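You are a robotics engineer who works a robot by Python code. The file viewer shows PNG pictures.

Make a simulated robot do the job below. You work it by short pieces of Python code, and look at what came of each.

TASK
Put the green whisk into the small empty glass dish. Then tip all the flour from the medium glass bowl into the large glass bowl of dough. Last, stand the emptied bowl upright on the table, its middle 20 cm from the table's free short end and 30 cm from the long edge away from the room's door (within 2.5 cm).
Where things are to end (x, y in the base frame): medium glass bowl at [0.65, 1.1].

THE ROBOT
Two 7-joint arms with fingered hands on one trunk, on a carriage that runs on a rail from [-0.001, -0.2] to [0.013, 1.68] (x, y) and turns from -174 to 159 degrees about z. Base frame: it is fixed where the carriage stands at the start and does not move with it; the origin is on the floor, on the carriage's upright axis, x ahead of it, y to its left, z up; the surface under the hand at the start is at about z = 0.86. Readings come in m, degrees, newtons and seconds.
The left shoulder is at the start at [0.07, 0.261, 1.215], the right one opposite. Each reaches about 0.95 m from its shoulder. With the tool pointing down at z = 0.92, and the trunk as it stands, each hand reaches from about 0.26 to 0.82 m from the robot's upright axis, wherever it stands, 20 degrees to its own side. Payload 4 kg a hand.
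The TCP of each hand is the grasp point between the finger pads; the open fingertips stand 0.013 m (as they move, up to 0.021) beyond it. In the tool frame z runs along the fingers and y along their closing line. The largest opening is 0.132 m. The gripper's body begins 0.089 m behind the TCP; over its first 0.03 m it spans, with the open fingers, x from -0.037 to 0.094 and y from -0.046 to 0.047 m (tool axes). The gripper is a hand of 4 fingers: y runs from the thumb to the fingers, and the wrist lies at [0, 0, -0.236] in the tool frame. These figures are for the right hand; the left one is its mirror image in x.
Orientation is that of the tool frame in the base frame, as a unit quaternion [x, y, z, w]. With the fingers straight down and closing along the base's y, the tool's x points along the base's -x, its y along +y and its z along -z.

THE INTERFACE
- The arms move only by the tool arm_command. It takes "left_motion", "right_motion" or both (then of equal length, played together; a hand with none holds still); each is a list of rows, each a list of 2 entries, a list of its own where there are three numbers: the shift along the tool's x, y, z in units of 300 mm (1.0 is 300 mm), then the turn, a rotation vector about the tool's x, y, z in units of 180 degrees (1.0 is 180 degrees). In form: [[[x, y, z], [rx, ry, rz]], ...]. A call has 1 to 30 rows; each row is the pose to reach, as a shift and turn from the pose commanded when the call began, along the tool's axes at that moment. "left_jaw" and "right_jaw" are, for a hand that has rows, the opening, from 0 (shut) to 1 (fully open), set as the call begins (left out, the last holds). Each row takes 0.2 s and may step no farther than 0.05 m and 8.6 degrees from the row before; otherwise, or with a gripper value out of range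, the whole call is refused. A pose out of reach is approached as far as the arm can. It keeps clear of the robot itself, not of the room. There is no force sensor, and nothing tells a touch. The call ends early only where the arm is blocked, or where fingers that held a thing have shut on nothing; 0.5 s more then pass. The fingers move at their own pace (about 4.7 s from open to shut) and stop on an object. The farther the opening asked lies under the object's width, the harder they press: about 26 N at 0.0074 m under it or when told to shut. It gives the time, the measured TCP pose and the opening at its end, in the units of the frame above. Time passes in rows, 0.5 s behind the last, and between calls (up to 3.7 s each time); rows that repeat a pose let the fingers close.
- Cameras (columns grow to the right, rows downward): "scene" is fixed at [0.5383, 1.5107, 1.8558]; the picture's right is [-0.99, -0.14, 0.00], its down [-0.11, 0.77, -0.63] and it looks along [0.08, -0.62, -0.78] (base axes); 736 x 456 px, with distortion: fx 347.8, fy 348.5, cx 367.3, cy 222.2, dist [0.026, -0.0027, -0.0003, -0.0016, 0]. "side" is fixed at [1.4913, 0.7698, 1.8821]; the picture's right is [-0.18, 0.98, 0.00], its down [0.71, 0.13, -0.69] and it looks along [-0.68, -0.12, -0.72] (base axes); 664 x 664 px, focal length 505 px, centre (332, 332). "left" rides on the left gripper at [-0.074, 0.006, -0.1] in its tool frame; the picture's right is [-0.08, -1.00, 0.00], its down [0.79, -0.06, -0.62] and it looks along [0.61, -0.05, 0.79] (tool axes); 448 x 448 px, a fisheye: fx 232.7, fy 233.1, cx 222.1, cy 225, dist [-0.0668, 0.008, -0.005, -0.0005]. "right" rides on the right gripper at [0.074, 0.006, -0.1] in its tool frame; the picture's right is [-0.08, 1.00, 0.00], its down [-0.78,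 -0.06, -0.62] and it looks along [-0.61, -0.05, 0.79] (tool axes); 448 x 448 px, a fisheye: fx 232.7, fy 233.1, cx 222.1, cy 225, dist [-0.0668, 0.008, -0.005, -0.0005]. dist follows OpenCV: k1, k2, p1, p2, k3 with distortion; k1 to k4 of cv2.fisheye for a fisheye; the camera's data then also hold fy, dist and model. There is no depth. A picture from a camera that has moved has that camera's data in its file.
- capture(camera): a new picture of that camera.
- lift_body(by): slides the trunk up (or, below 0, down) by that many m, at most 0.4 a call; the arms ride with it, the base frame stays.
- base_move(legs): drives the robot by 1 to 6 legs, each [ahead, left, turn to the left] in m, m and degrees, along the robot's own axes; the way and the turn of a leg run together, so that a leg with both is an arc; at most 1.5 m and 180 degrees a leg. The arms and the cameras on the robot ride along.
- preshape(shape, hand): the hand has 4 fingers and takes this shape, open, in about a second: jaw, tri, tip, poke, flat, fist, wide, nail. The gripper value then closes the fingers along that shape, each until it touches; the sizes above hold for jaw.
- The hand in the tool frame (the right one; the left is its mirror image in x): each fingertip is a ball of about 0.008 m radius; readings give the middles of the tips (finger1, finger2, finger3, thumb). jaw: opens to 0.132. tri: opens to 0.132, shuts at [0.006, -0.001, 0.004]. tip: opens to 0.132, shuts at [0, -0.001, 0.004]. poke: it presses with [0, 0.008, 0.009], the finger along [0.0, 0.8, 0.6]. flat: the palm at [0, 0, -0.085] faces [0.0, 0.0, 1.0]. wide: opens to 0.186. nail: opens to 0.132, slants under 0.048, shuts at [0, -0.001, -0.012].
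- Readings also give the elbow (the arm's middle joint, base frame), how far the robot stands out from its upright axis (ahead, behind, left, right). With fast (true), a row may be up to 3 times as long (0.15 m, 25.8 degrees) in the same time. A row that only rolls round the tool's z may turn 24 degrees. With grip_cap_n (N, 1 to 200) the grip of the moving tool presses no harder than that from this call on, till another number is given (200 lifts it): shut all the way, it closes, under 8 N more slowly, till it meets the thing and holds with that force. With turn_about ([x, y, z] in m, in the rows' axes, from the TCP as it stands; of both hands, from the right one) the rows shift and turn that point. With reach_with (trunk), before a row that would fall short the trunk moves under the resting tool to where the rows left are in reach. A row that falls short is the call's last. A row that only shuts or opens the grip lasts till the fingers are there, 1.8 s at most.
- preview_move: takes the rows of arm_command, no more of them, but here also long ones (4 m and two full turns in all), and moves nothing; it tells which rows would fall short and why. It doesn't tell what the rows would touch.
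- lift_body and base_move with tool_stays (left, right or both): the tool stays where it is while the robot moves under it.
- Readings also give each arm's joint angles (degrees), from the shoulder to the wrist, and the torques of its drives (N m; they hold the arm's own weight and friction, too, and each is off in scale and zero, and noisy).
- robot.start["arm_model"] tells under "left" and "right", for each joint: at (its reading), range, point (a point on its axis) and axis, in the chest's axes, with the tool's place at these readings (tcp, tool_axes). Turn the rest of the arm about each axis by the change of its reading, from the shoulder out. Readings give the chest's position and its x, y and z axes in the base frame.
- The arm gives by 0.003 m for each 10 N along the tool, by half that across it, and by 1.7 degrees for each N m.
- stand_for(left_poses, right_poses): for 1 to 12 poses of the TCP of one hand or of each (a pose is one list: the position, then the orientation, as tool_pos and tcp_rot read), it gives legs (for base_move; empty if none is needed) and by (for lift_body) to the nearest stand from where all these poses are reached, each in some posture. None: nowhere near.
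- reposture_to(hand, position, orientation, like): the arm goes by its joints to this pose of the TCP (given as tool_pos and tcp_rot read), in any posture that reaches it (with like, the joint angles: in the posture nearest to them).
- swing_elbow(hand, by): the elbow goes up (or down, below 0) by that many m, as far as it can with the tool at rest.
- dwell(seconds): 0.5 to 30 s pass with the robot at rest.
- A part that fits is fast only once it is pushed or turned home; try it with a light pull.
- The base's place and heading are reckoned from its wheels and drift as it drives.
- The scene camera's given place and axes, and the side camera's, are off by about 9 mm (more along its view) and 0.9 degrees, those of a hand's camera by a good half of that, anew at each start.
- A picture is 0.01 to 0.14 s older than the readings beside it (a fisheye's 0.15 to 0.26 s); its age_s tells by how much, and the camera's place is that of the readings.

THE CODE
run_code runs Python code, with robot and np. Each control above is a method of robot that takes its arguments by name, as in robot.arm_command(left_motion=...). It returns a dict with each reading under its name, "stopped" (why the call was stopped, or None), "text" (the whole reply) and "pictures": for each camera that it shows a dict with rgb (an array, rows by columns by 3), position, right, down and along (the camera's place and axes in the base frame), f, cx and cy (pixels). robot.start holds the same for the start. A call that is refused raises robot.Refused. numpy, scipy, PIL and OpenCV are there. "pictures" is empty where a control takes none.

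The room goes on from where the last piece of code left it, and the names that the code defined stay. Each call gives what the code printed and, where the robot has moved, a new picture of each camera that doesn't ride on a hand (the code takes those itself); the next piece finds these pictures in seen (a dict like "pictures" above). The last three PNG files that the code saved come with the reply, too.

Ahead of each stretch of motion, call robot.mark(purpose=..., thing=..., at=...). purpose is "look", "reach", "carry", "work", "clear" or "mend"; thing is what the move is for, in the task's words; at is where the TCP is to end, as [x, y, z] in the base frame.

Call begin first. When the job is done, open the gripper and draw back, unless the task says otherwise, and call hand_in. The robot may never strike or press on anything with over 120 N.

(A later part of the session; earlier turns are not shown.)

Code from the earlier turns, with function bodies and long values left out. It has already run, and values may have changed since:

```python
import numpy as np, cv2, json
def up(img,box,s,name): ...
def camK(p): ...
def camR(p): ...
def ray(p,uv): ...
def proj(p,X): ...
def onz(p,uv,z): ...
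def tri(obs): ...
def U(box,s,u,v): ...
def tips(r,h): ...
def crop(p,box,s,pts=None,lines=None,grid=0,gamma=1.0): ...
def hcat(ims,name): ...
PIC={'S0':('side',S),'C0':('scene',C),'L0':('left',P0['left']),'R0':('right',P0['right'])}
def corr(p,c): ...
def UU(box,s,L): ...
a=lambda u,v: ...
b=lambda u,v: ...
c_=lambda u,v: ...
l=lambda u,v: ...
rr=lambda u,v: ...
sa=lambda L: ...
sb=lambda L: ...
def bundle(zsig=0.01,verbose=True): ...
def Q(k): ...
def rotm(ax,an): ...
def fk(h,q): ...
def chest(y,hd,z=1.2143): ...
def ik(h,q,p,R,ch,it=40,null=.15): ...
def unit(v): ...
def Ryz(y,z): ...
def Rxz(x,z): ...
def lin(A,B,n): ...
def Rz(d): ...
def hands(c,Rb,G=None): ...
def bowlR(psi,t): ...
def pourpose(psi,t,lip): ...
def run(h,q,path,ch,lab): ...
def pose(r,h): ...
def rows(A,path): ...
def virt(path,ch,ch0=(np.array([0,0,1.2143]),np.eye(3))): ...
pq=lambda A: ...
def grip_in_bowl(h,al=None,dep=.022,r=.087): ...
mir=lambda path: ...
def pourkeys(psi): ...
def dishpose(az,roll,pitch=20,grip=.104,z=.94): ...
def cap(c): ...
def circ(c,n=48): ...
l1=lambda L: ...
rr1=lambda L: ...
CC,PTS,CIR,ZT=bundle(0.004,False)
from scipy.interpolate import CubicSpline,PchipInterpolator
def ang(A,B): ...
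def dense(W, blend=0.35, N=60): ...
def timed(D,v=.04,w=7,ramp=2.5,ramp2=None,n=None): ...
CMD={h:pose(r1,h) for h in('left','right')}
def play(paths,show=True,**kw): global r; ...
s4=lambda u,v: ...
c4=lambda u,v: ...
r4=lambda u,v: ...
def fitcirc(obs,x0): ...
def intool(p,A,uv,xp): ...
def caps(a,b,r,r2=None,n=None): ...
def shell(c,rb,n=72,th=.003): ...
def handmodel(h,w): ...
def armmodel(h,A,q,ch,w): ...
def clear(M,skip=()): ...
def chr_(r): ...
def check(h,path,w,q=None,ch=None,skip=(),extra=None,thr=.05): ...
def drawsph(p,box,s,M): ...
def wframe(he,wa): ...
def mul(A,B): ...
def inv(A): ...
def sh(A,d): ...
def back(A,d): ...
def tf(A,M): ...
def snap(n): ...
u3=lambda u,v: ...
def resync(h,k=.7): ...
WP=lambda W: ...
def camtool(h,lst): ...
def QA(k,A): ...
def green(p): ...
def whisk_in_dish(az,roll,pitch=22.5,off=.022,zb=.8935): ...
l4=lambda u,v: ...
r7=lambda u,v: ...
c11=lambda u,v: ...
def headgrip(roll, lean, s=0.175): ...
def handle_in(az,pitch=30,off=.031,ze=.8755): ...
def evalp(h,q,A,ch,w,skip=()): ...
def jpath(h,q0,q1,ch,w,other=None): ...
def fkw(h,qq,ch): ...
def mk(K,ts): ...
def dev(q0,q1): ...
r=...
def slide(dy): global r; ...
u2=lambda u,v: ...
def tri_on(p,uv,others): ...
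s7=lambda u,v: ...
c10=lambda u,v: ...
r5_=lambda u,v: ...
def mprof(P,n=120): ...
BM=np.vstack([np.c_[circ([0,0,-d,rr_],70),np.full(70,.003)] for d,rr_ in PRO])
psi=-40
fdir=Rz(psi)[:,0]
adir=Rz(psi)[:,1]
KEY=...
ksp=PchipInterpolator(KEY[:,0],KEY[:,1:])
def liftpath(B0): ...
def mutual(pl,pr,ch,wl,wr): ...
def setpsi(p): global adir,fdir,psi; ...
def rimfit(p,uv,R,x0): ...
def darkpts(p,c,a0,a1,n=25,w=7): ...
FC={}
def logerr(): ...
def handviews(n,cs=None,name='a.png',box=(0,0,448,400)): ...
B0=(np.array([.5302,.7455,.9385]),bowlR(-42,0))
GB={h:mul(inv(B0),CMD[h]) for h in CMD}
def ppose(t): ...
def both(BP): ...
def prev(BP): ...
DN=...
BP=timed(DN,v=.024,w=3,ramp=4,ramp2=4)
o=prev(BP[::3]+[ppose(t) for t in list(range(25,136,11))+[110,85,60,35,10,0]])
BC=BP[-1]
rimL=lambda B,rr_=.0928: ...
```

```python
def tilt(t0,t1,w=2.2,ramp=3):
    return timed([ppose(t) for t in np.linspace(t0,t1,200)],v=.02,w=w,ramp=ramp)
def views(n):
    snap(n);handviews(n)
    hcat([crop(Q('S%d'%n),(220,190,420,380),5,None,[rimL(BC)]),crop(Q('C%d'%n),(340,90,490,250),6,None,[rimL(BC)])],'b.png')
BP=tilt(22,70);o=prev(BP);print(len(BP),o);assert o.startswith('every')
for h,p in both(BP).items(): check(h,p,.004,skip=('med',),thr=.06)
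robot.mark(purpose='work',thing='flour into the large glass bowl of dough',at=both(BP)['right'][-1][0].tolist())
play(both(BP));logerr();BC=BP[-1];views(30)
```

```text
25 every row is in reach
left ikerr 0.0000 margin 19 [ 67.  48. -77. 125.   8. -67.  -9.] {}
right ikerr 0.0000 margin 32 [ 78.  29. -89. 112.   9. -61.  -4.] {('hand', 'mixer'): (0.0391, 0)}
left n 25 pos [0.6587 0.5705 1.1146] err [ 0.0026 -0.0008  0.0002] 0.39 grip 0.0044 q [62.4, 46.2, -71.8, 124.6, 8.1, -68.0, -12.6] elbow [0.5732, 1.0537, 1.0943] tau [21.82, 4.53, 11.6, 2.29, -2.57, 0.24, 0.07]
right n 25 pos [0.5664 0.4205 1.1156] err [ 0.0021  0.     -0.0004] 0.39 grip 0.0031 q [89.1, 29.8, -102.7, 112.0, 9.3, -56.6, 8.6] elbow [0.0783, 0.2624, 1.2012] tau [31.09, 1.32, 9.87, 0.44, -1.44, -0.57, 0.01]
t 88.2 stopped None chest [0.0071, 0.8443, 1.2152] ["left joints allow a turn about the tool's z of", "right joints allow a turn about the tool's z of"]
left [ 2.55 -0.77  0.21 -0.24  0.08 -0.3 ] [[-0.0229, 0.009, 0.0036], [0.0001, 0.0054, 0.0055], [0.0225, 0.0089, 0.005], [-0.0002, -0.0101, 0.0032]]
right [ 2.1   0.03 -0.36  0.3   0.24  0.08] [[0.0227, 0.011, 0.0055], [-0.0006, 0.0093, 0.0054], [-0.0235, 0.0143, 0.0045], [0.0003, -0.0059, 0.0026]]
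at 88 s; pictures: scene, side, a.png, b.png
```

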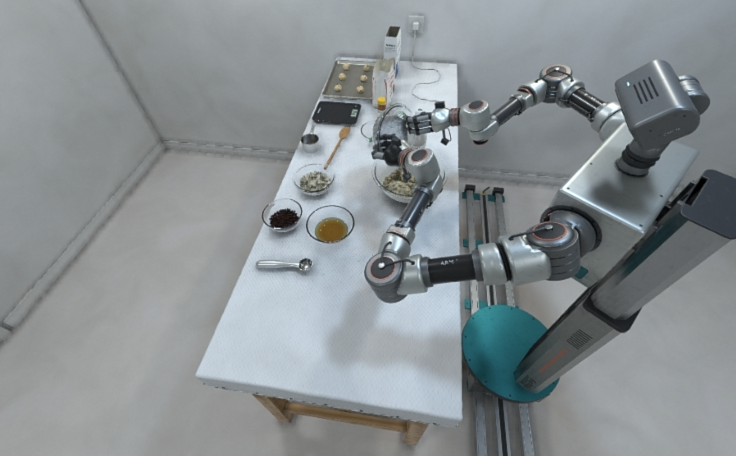

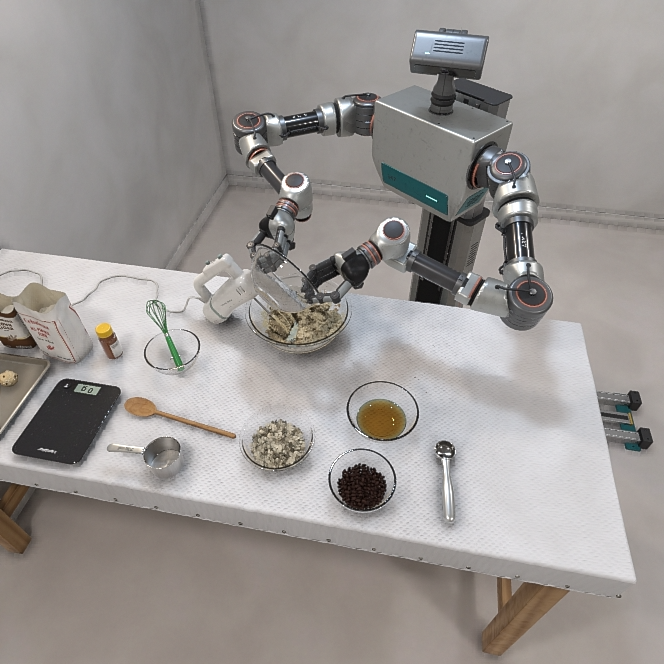

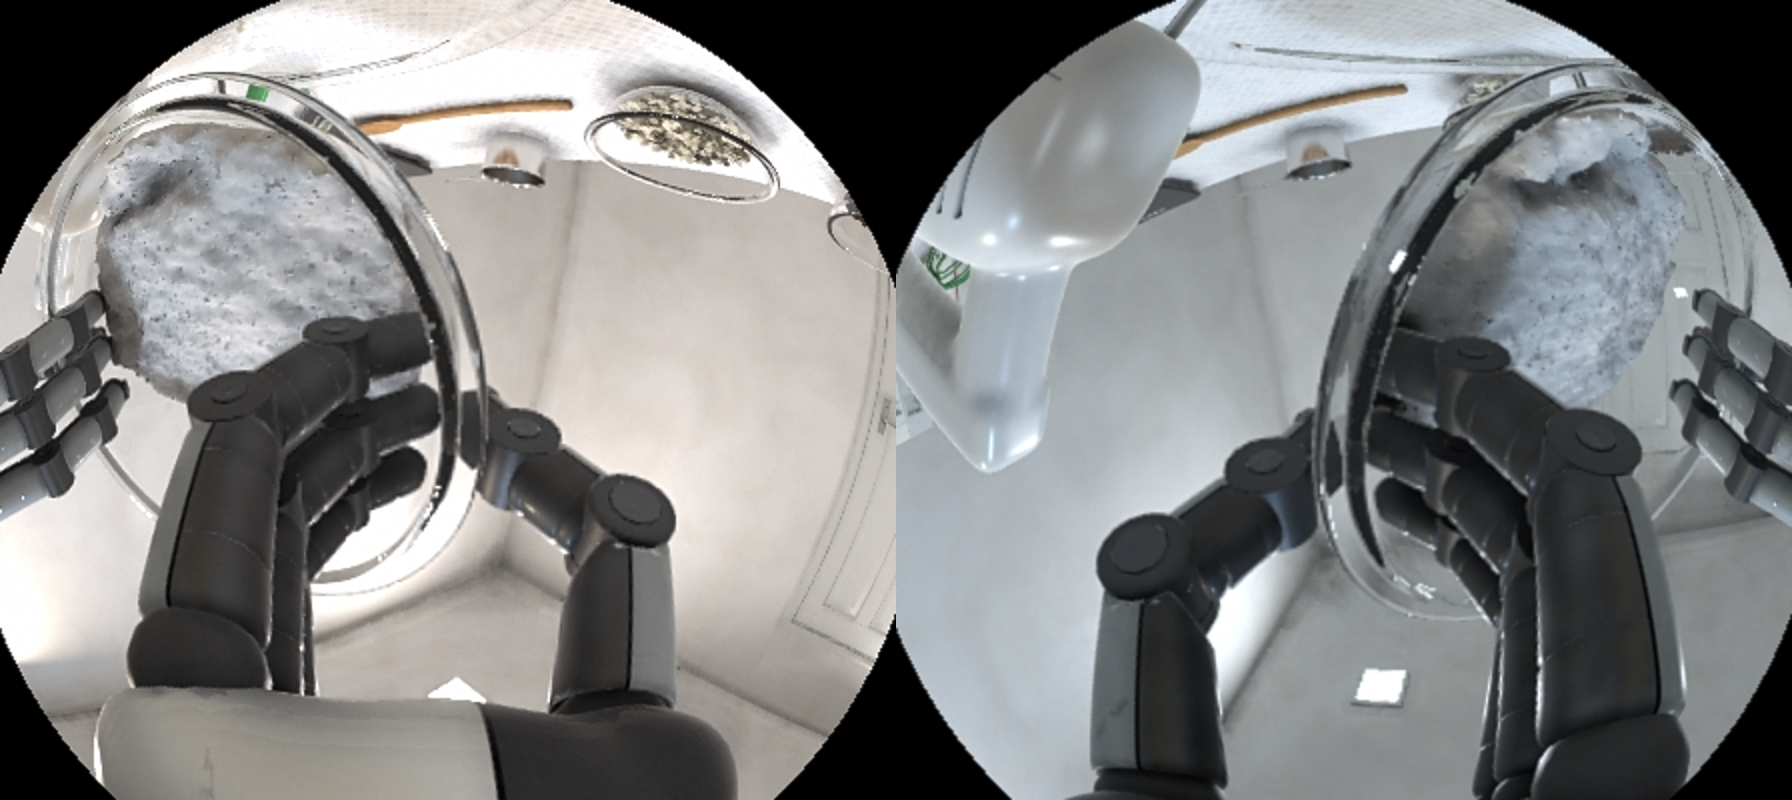

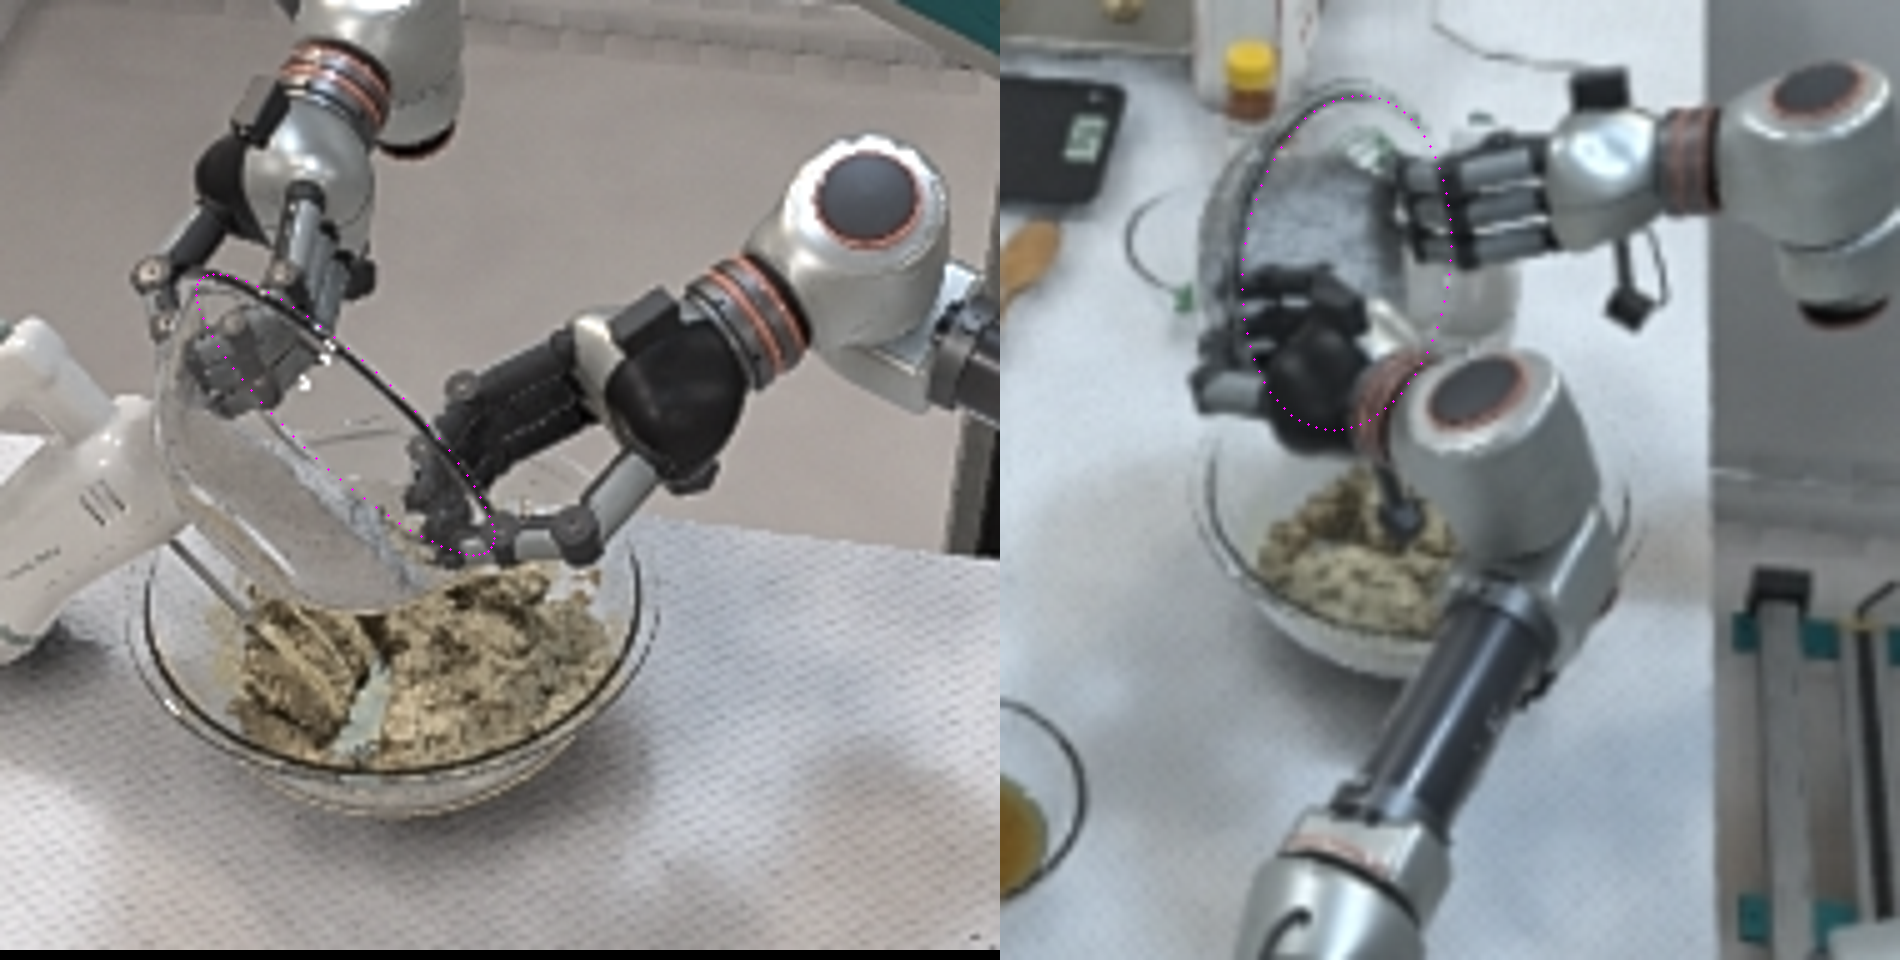

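```python
KEY0=KEY.copy();ksp0=ksp
KEY=np.array([np.r_[70,ksp0(70)],[85,.022,.018,1.016],[100,.026,.013,1.017],[115,.024,.010,1.032],[135,.02,.008,1.052],[150,.018,.008,1.066]])
ksp=PchipInterpolator(KEY[:,0],KEY[:,1:])
BP=[ppose(t) for t in range(70,151,5)]
print([{k:round(float(v),3) for k,v in clear(tf(B,BM),('med','oil','dish','jar','scoop','nuts','bag','whisk')).items() if v<.05} for B in BP])
for h,p in both(BP).items(): check(h,p[:14],.004,skip=('med',),thr=.06);check(h,p,.004,skip=('med',),thr=.06)
print(prev(BP[1:]))
views(31)
```

```text
[{'mixer': 0.034}, {'mixer': 0.03}, {'mixer': 0.027}, {'mixer': 0.025}, {'mixer': 0.025}, {'mixer': 0.025}, {'mixer': 0.025}, {'mixer': 0.027}, {'mixer': 0.031}, {'mixer': 0.035}, {'mixer': 0.038}, {'mixer': 0.042}, {'mixer': 0.045}, {'mixer': 0.048}, {}, {}, {}]
left ikerr 0.0000 margin 19 [ 40.  43. -70. 104. -95. -62.  28.] {('hand', 'big'): (0.0221, 13), ('arm', 'big'): (0.0537, 13), ('arm', 'table'): (0.0245, 13)}
left ikerr 0.0000 margin 19 [  42.   40.  -71.   95. -111.  -72.   35.] {('hand', 'big'): (0.0168, 16), ('arm', 'big'): (0.0452, 16), ('arm', 'table'): (0.0039, 16), ('hand', 'table'): (0.0279, 16)}
right ikerr 0.0000 margin 32 [ 59.  31. -92.  95. -89. -67.  32.] {('hand', 'mixer'): (0.0414, 2), ('hand', 'big'): (0.0271, 13), ('arm', 'big'): (0.0521, 13), ('arm', 'table'): (0.033, 13)}
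right ikerr 0.0000 margin 32 [  58.   28.  -91.   86. -104.  -75.   38.] {('hand', 'mixer'): (0.0414, 2), ('hand', 'big'): (0.0161, 16), ('arm', 'big'): (0.0428, 16), ('arm', 'table'): (0.012, 16), ('hand', 'table'): (0.0325, 16)}
every row is in reach
at 92 s; pictures: scene, side, a.png, b.png
```

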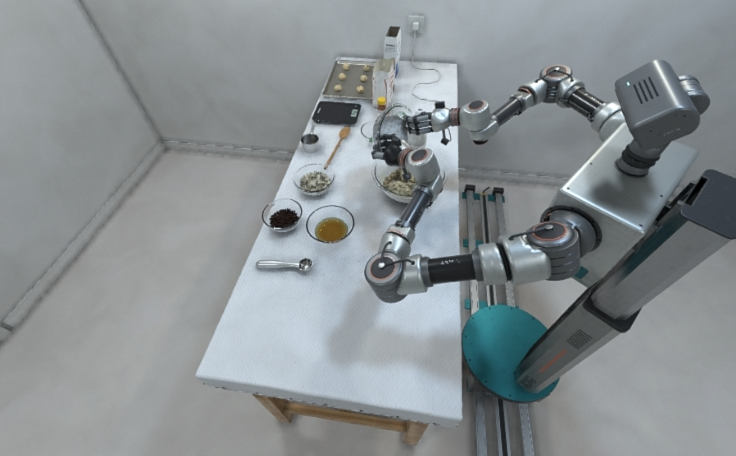

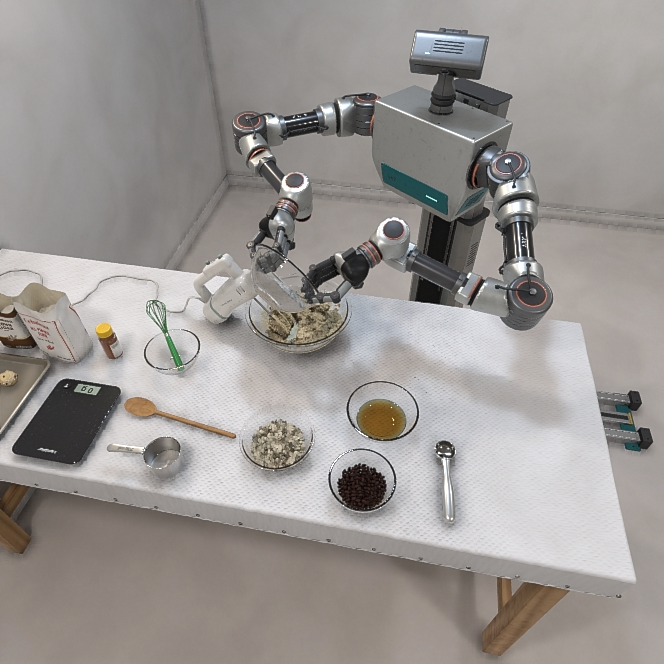

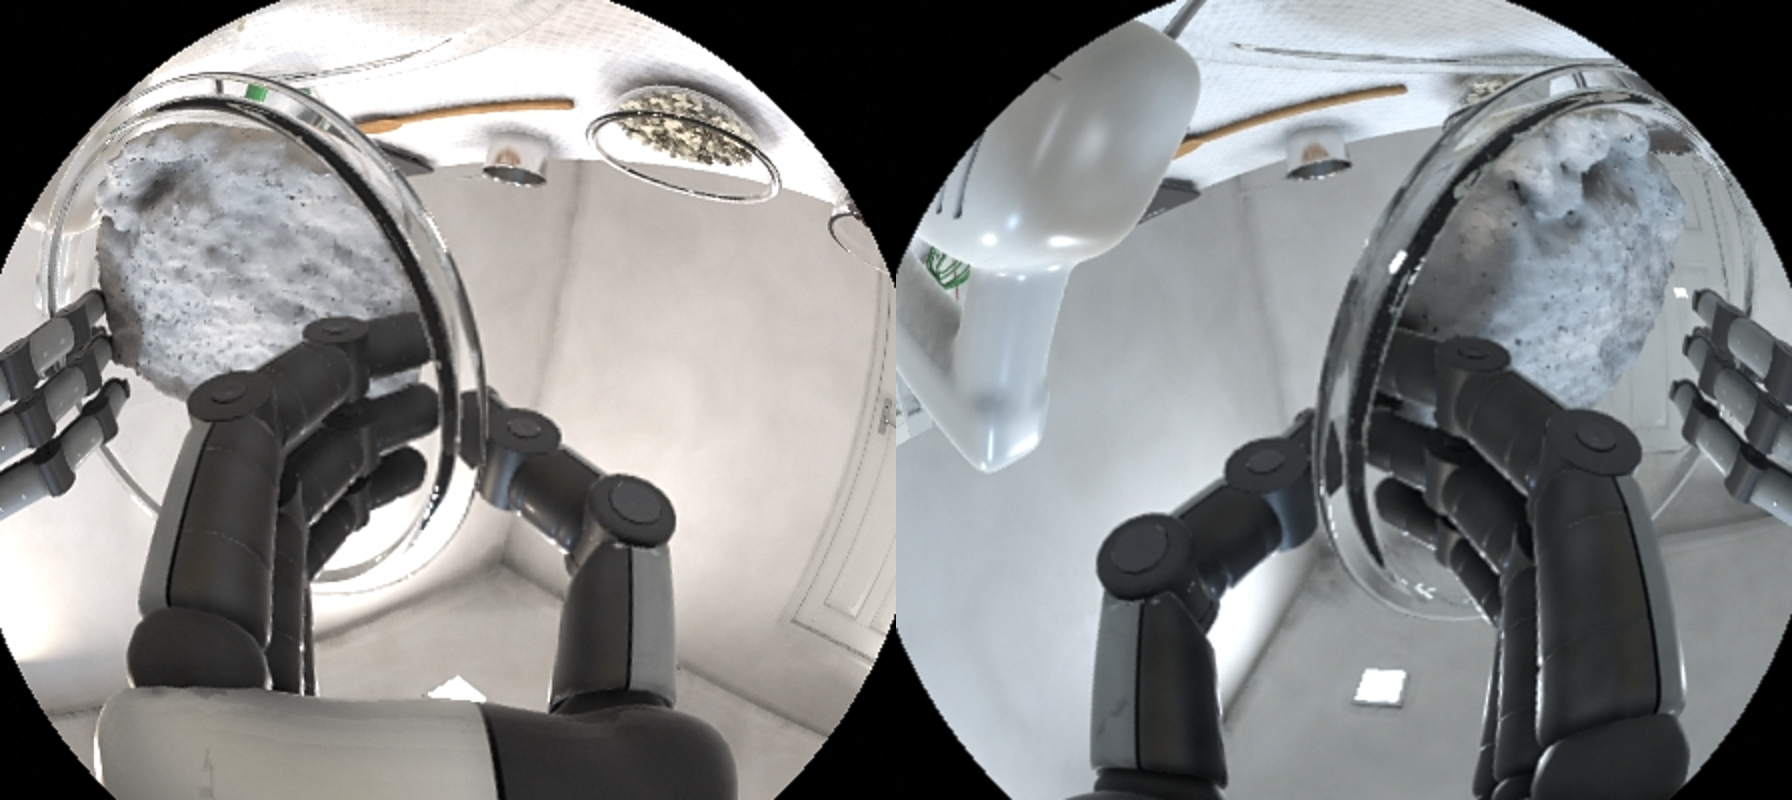

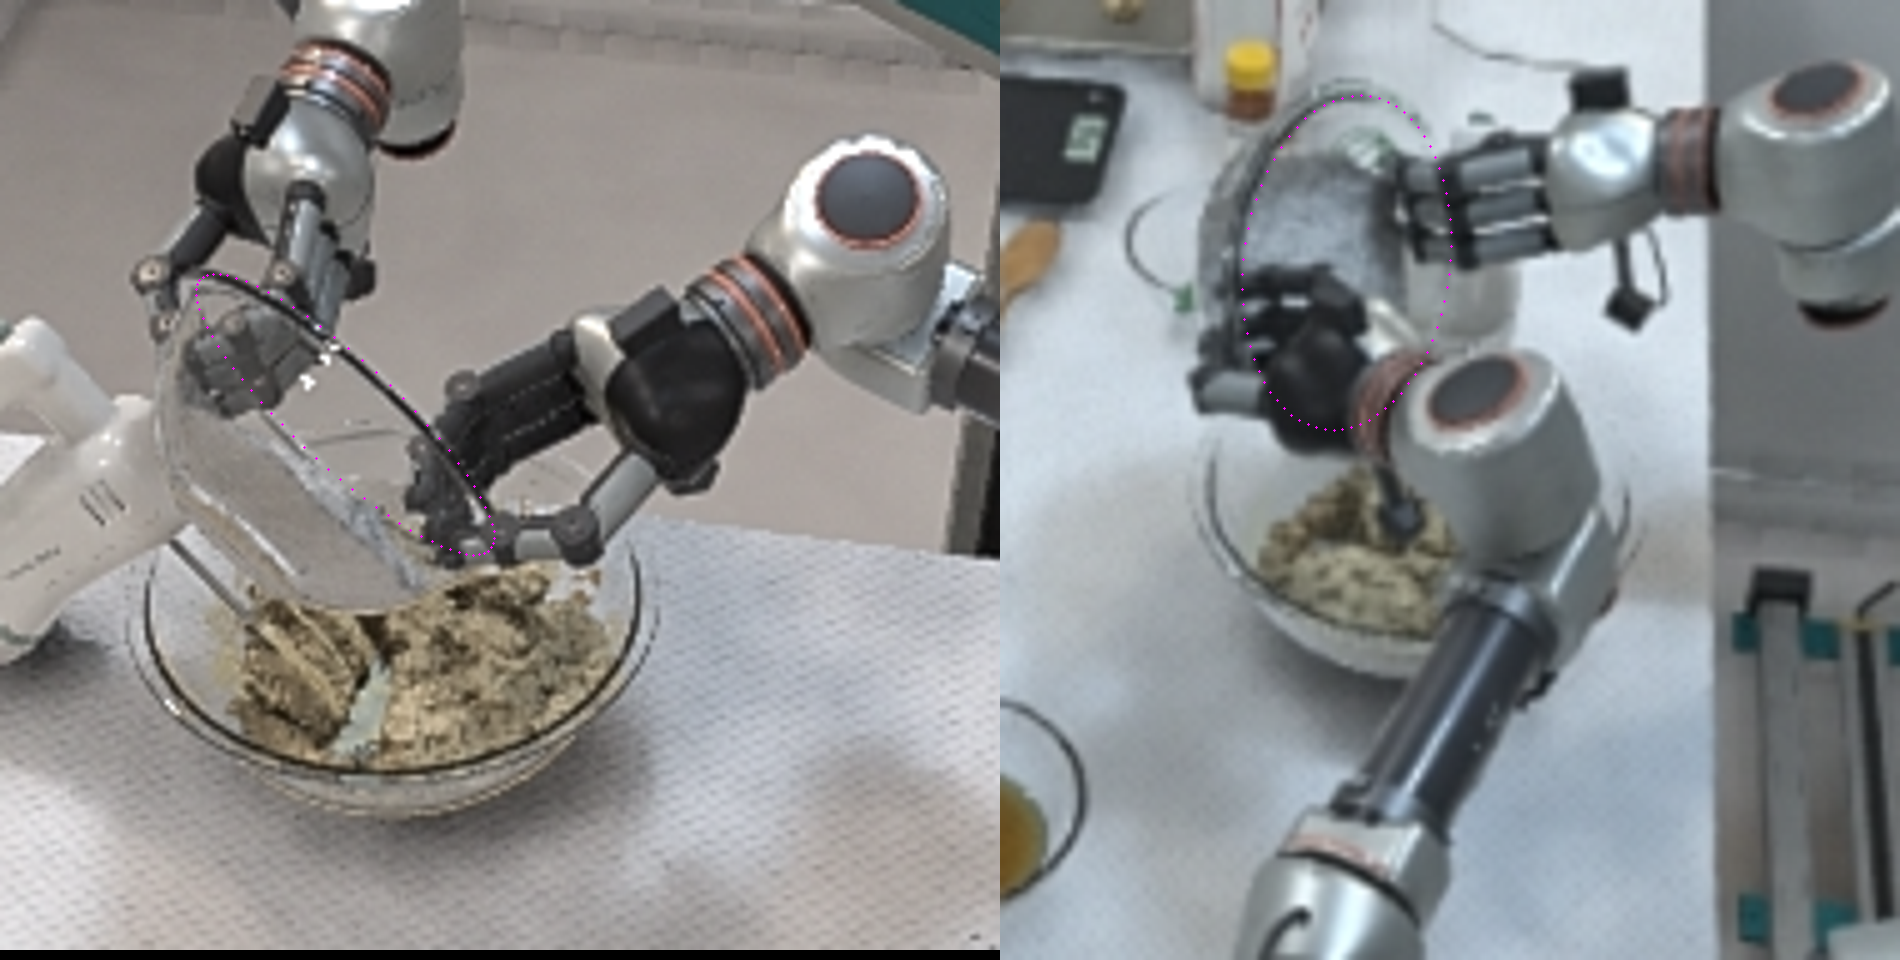

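```python
KEY[-2:,3]=[1.062,1.09];ksp=PchipInterpolator(KEY[:,0],KEY[:,1:])
BP=tilt(70,100,w=1.4,ramp=2);o=prev(BP);print(len(BP),o);assert o.startswith('every')
robot.mark(purpose='work',thing='flour into the large glass bowl of dough',at=both(BP)['right'][-1][0].tolist())
play(both(BP));logerr();BC=BP[-1];views(32)
```

```text
24 every row is in reach
left n 24 pos [0.6242 0.5804 1.1193] err [ 0.0014 -0.0001  0.0018] 0.33 grip 0.0044 q [47.5, 45.3, -72.7, 118.0, -43.0, -57.9, 2.3] elbow [0.5404, 1.0756, 1.0276] tau [20.0, 5.37, 11.03, 4.81, -1.48, -0.61, 0.05]
right n 24 pos [0.5296 0.4306 1.1202] err [-0.0005  0.0003  0.0003] 0.15 grip 0.0031 q [75.9, 31.7, -104.3, 107.8, -39.4, -62.3, 21.3] elbow [0.0547, 0.268, 1.1255] tau [27.89, 2.18, 8.79, 1.52, -0.63, -1.45, 0.01]
t 101.2 stopped None chest [0.007, 0.8448, 1.2152] ["left joints allow a turn about the tool's z of", "right joints allow a turn about the tool's z of"]
left [ 1.37 -0.09  1.8   0.17 -0.02 -0.28] [[-0.0229, 0.009, 0.0036], [0.0001, 0.0054, 0.0055], [0.0231, 0.01, 0.0042], [-0.0002, -0.0101, 0.0032]]
right [-0.48  0.35  0.33 -0.1  -0.01 -0.11] [[0.0227, 0.011, 0.0055], [-0.0006, 0.0093, 0.0054], [-0.0235, 0.0143, 0.0045], [0.0003, -0.0059, 0.0026]]
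at 101 s; pictures: scene, side, a.png, b.png
```

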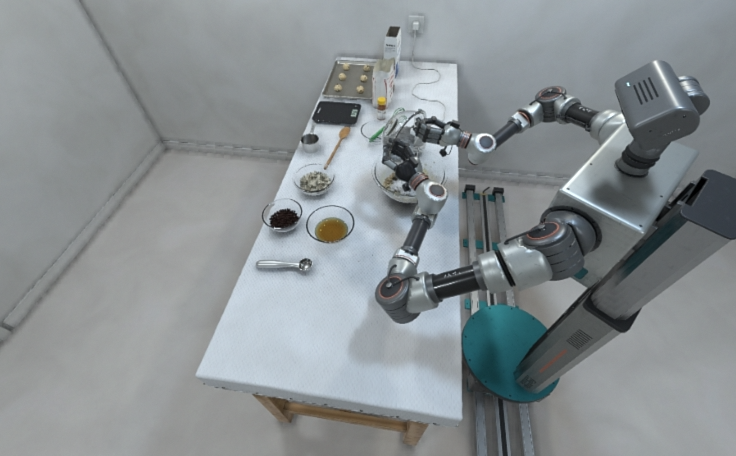

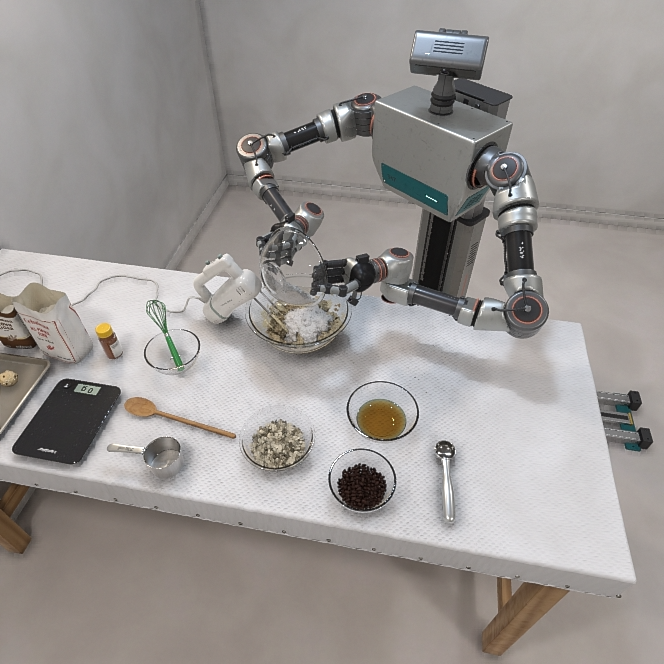

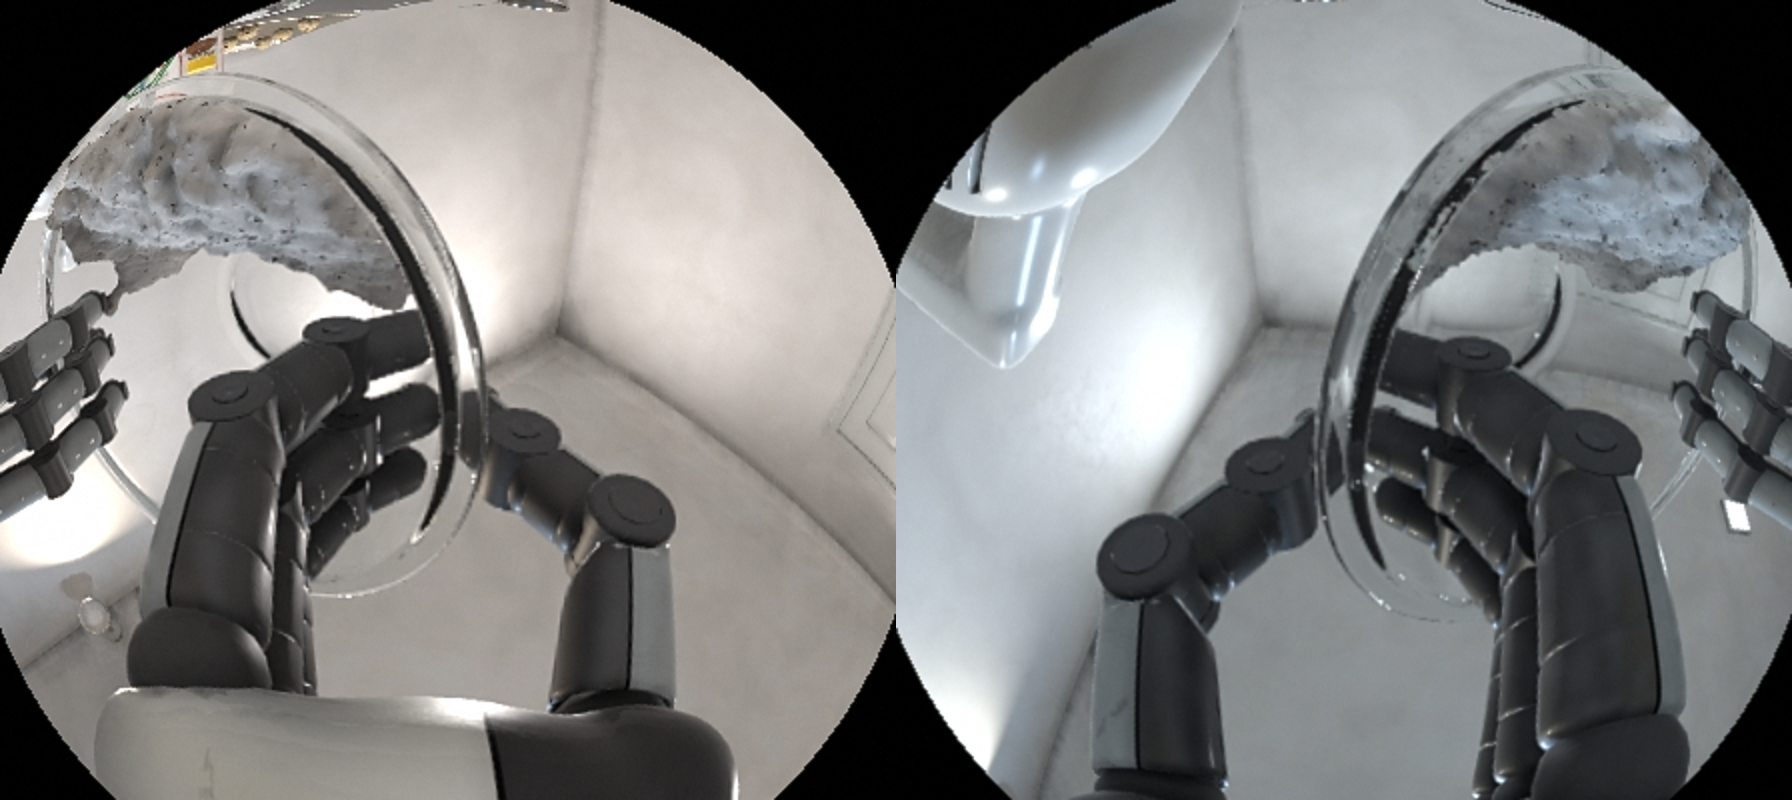

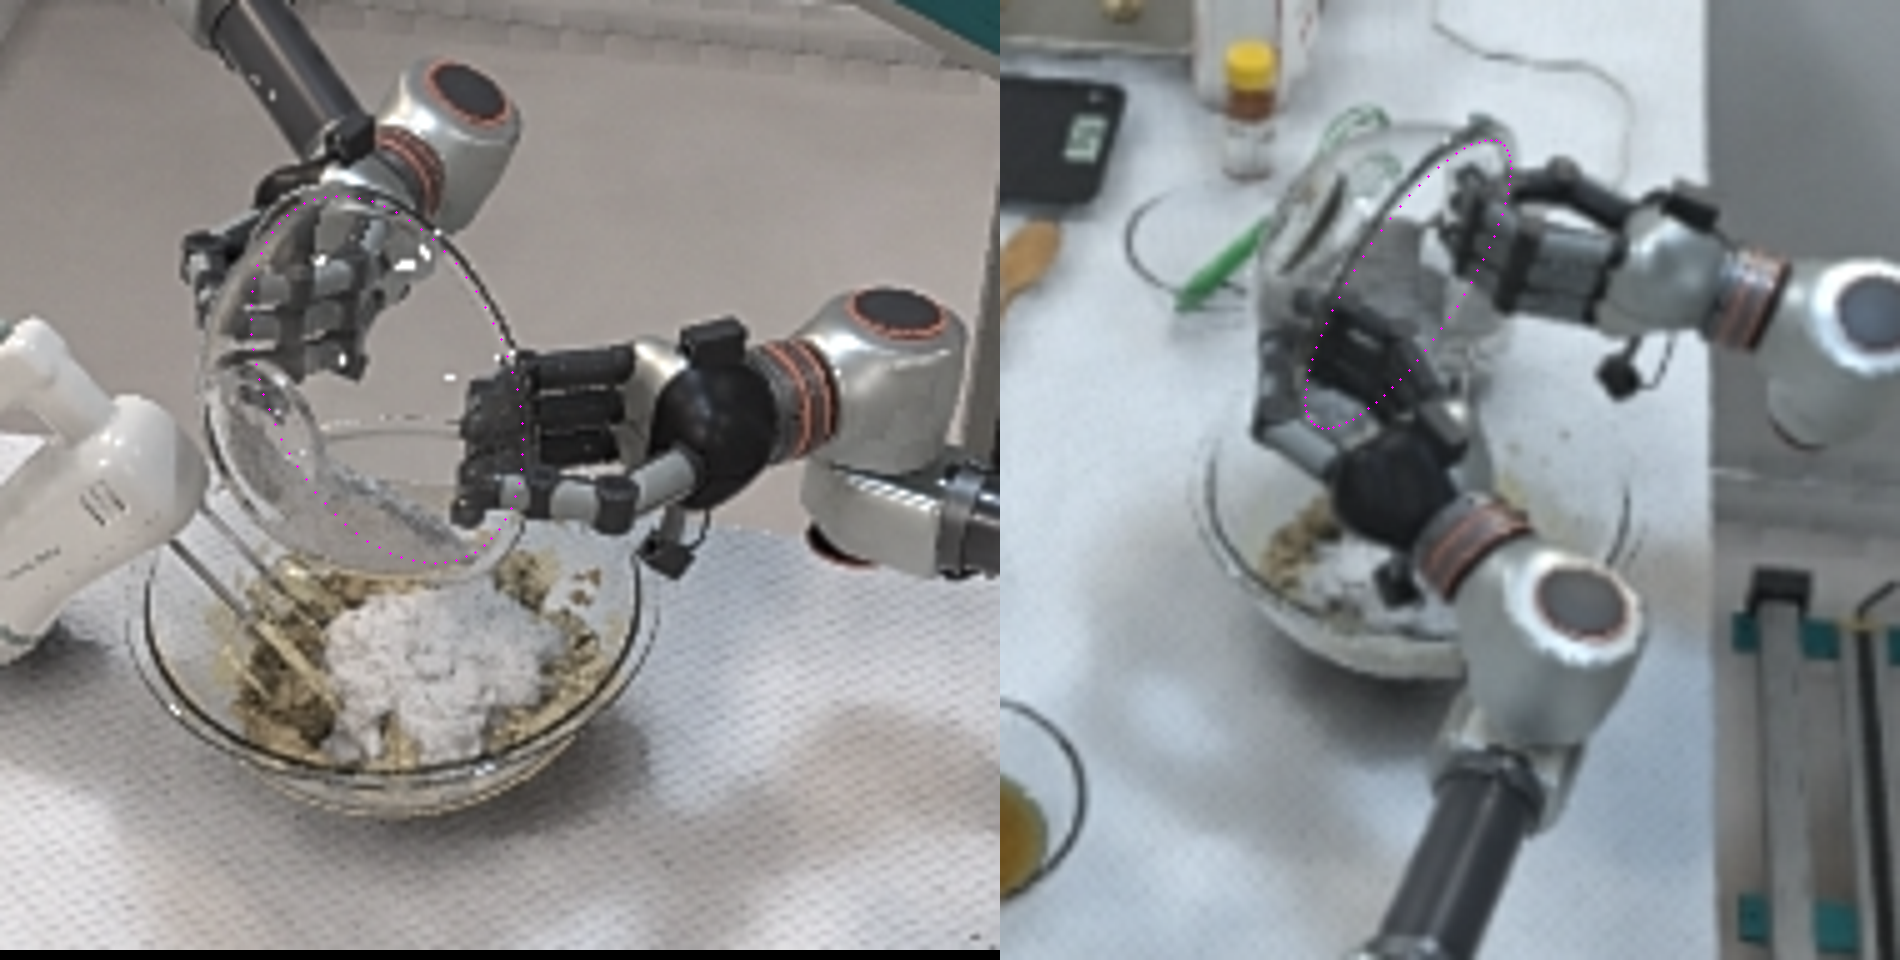

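```python
BP=tilt(100,130,w=1.5,ramp=2);o=prev(BP);print(len(BP),o);assert o.startswith('every')
for h,p in both(BP).items():
    check(h,p,.004,skip=('med',),thr=.06)
    q=np.radians(r[h+'_joint angles'])
    for B in p[::3]+p[-1:]:
        q=ik(h,q,*B,chr_(r),it=14,null=.05)[0];c=min(min(clear(M,('med',)).values()) for M in armmodel(h,B,q,chr_(r),.004));assert c>.015,(h,c)
robot.mark(purpose='work',thing='flour into the large glass bowl of dough',at=both(BP)['right'][-1][0].tolist())
play(both(BP));logerr();BC=BP[-1];views(33)
```

```text
22 every row is in reach
left ikerr 0.0000 margin 26 [ 39.  43. -67. 107. -89. -59.  23.] {('hand', 'big'): (0.0297, 15), ('arm', 'big'): (0.0524, 21), ('arm', 'table'): (0.0386, 21)}
right ikerr 0.0000 margin 36 [ 56.  31. -86.  98. -85. -60.  29.] {('hand', 'mixer'): (0.0468, 0), ('hand', 'big'): (0.0341, 15), ('arm', 'big'): (0.052, 21), ('arm', 'table'): (0.047, 21)}
left n 22 pos [0.5743 0.6042 1.1413] err [ 0.0007 -0.0014  0.0016] 0.27 grip 0.0044 q [43.7, 44.0, -73.4, 107.2, -86.0, -62.0, 23.2] elbow [0.5288, 1.0747, 1.0111] tau [18.51, 5.08, 9.93, 5.43, 0.1, -1.69, 0.06]
right n 22 pos [0.4809 0.4554 1.1425] err [ 0.0012 -0.0006  0.0002] 0.30 grip 0.0031 q [71.1, 30.5, -106.1, 98.4, -75.1, -73.9, 31.5] elbow [0.0581, 0.2735, 1.0974] tau [26.64, 1.98, 8.07, 2.17, 0.13, -2.22, 0.01]
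t 107.9 stopped None chest [0.0067, 0.8448, 1.2155] ["left joints allow a turn about the tool's z of", "right joints allow a turn about the tool's z of"]
left [ 0.7  -1.38  1.57  0.24 -0.09 -0.08] [[-0.0229, 0.009, 0.0036], [0.0001, 0.0054, 0.0055], [0.0227, 0.0097, 0.004], [-0.0002, -0.0101, 0.0032]]
right [ 1.17 -0.64  0.24 -0.08  0.17  0.23] [[0.0227, 0.011, 0.0055], [-0.0004, 0.0103, 0.0048], [-0.0235, 0.0143, 0.0045], [0.0003, -0.0059, 0.0026]]
at 108 s; pictures: scene, side, a.png, b.png
```

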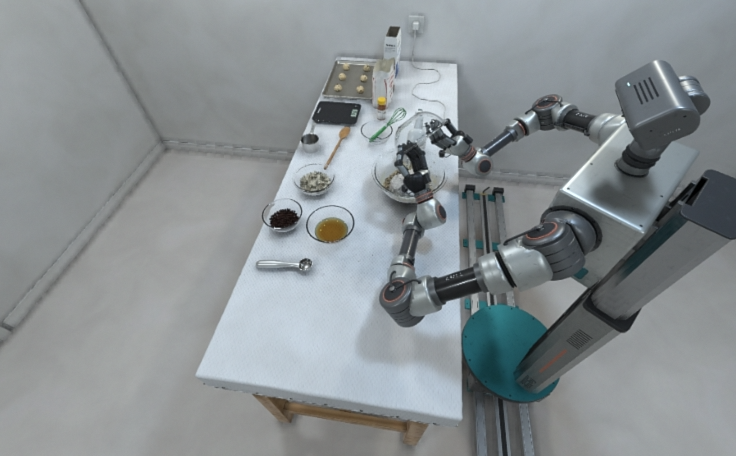

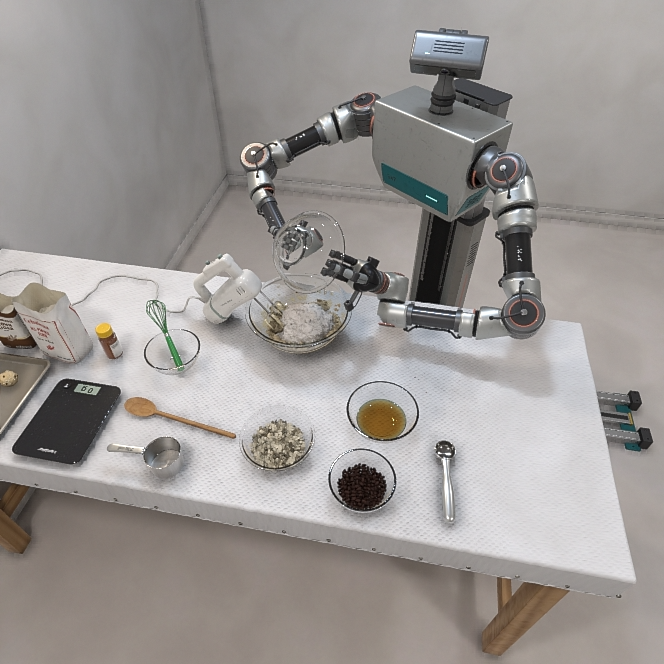

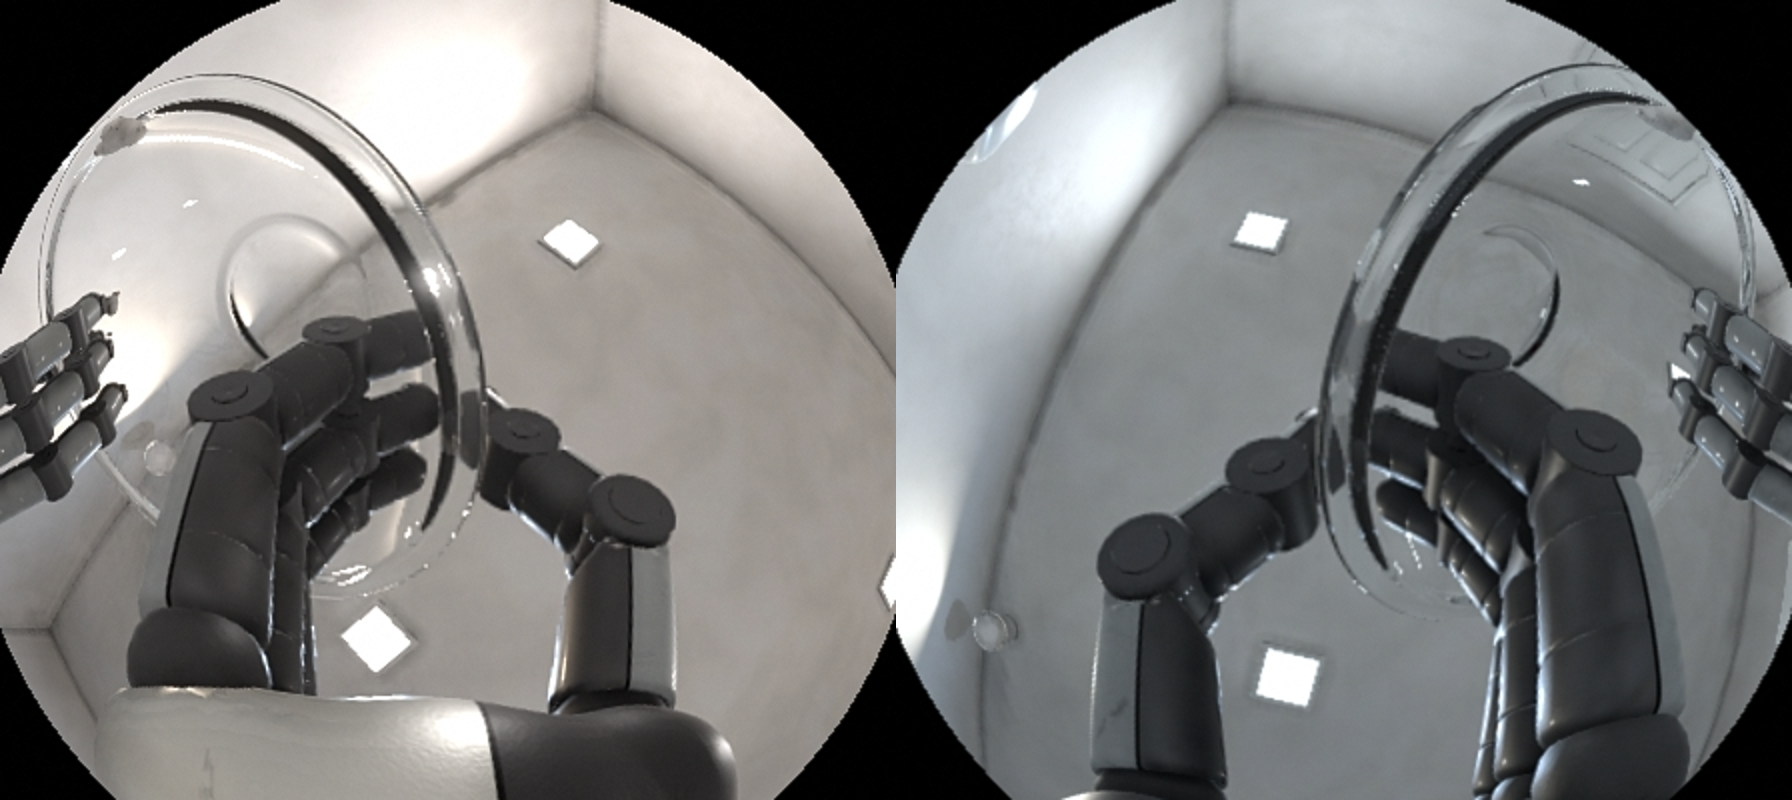

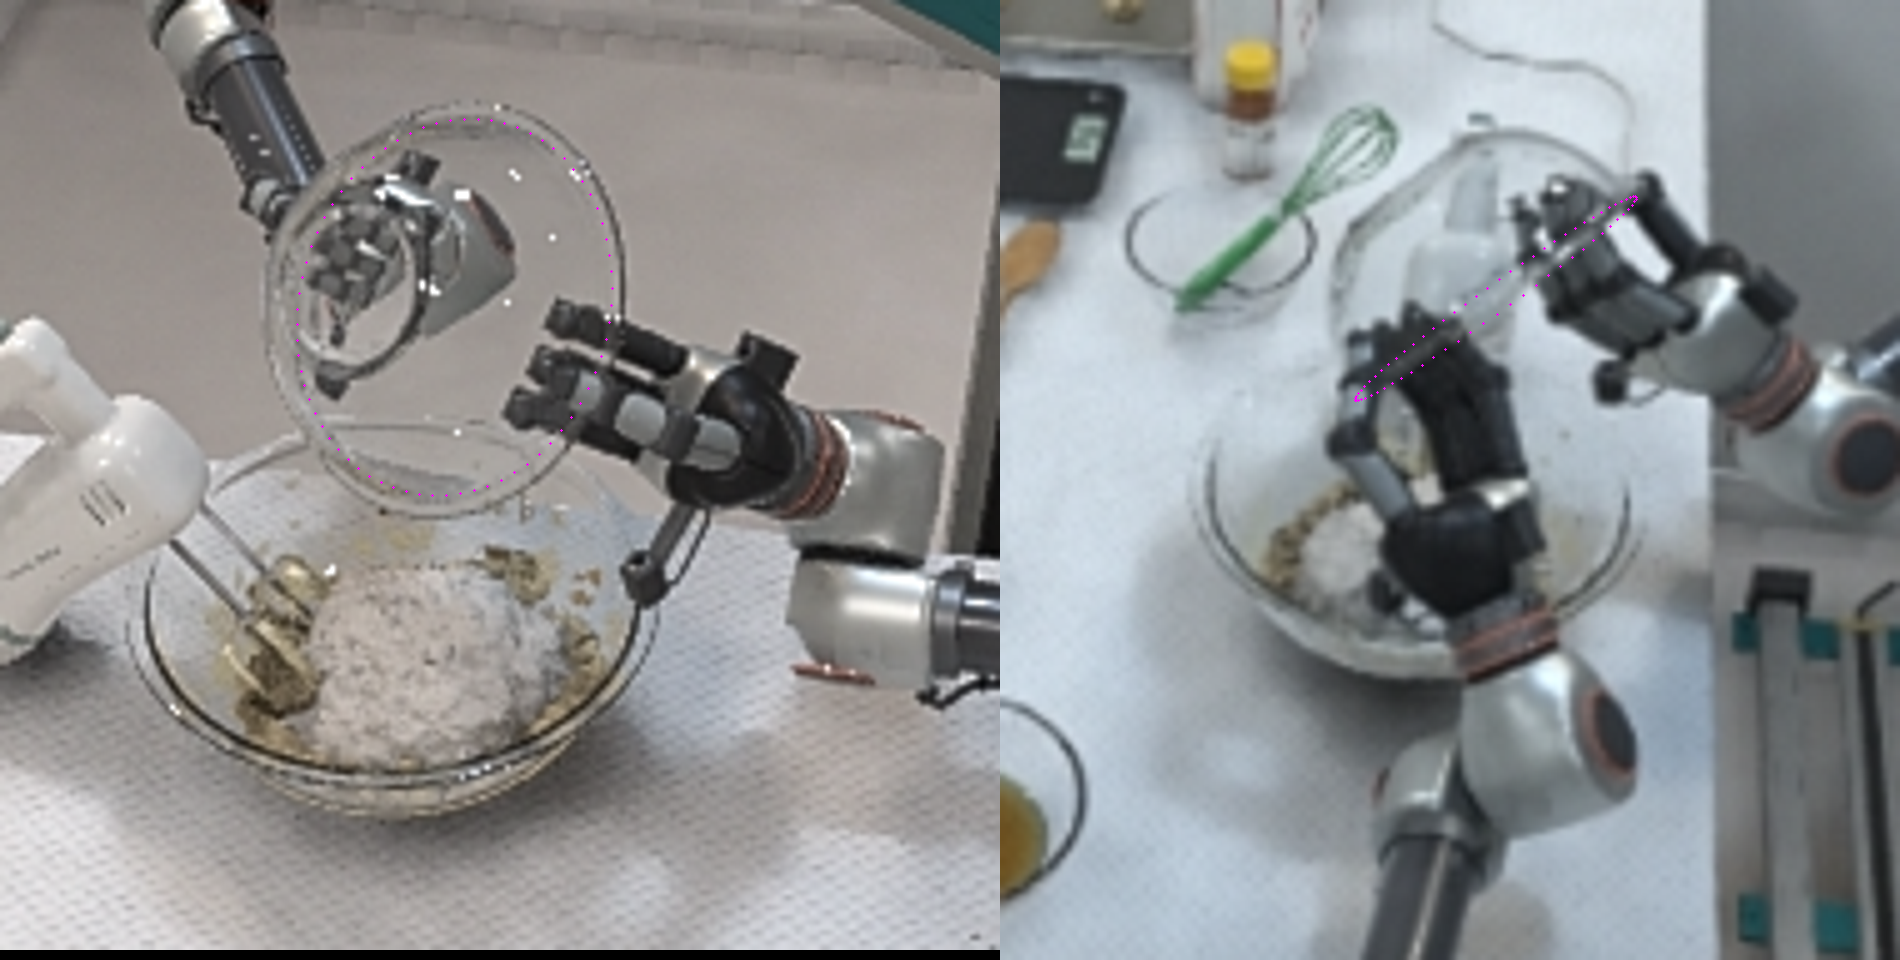

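```python
snap(34)
hcat([crop(PIC['L34'][1],(0,20,260,310),3,gamma=1.3),crop(PIC['R34'][1],(188,20,448,310),3,gamma=1.3)],'a.png')
```

```text
at 108 s; pictures: a.png
```

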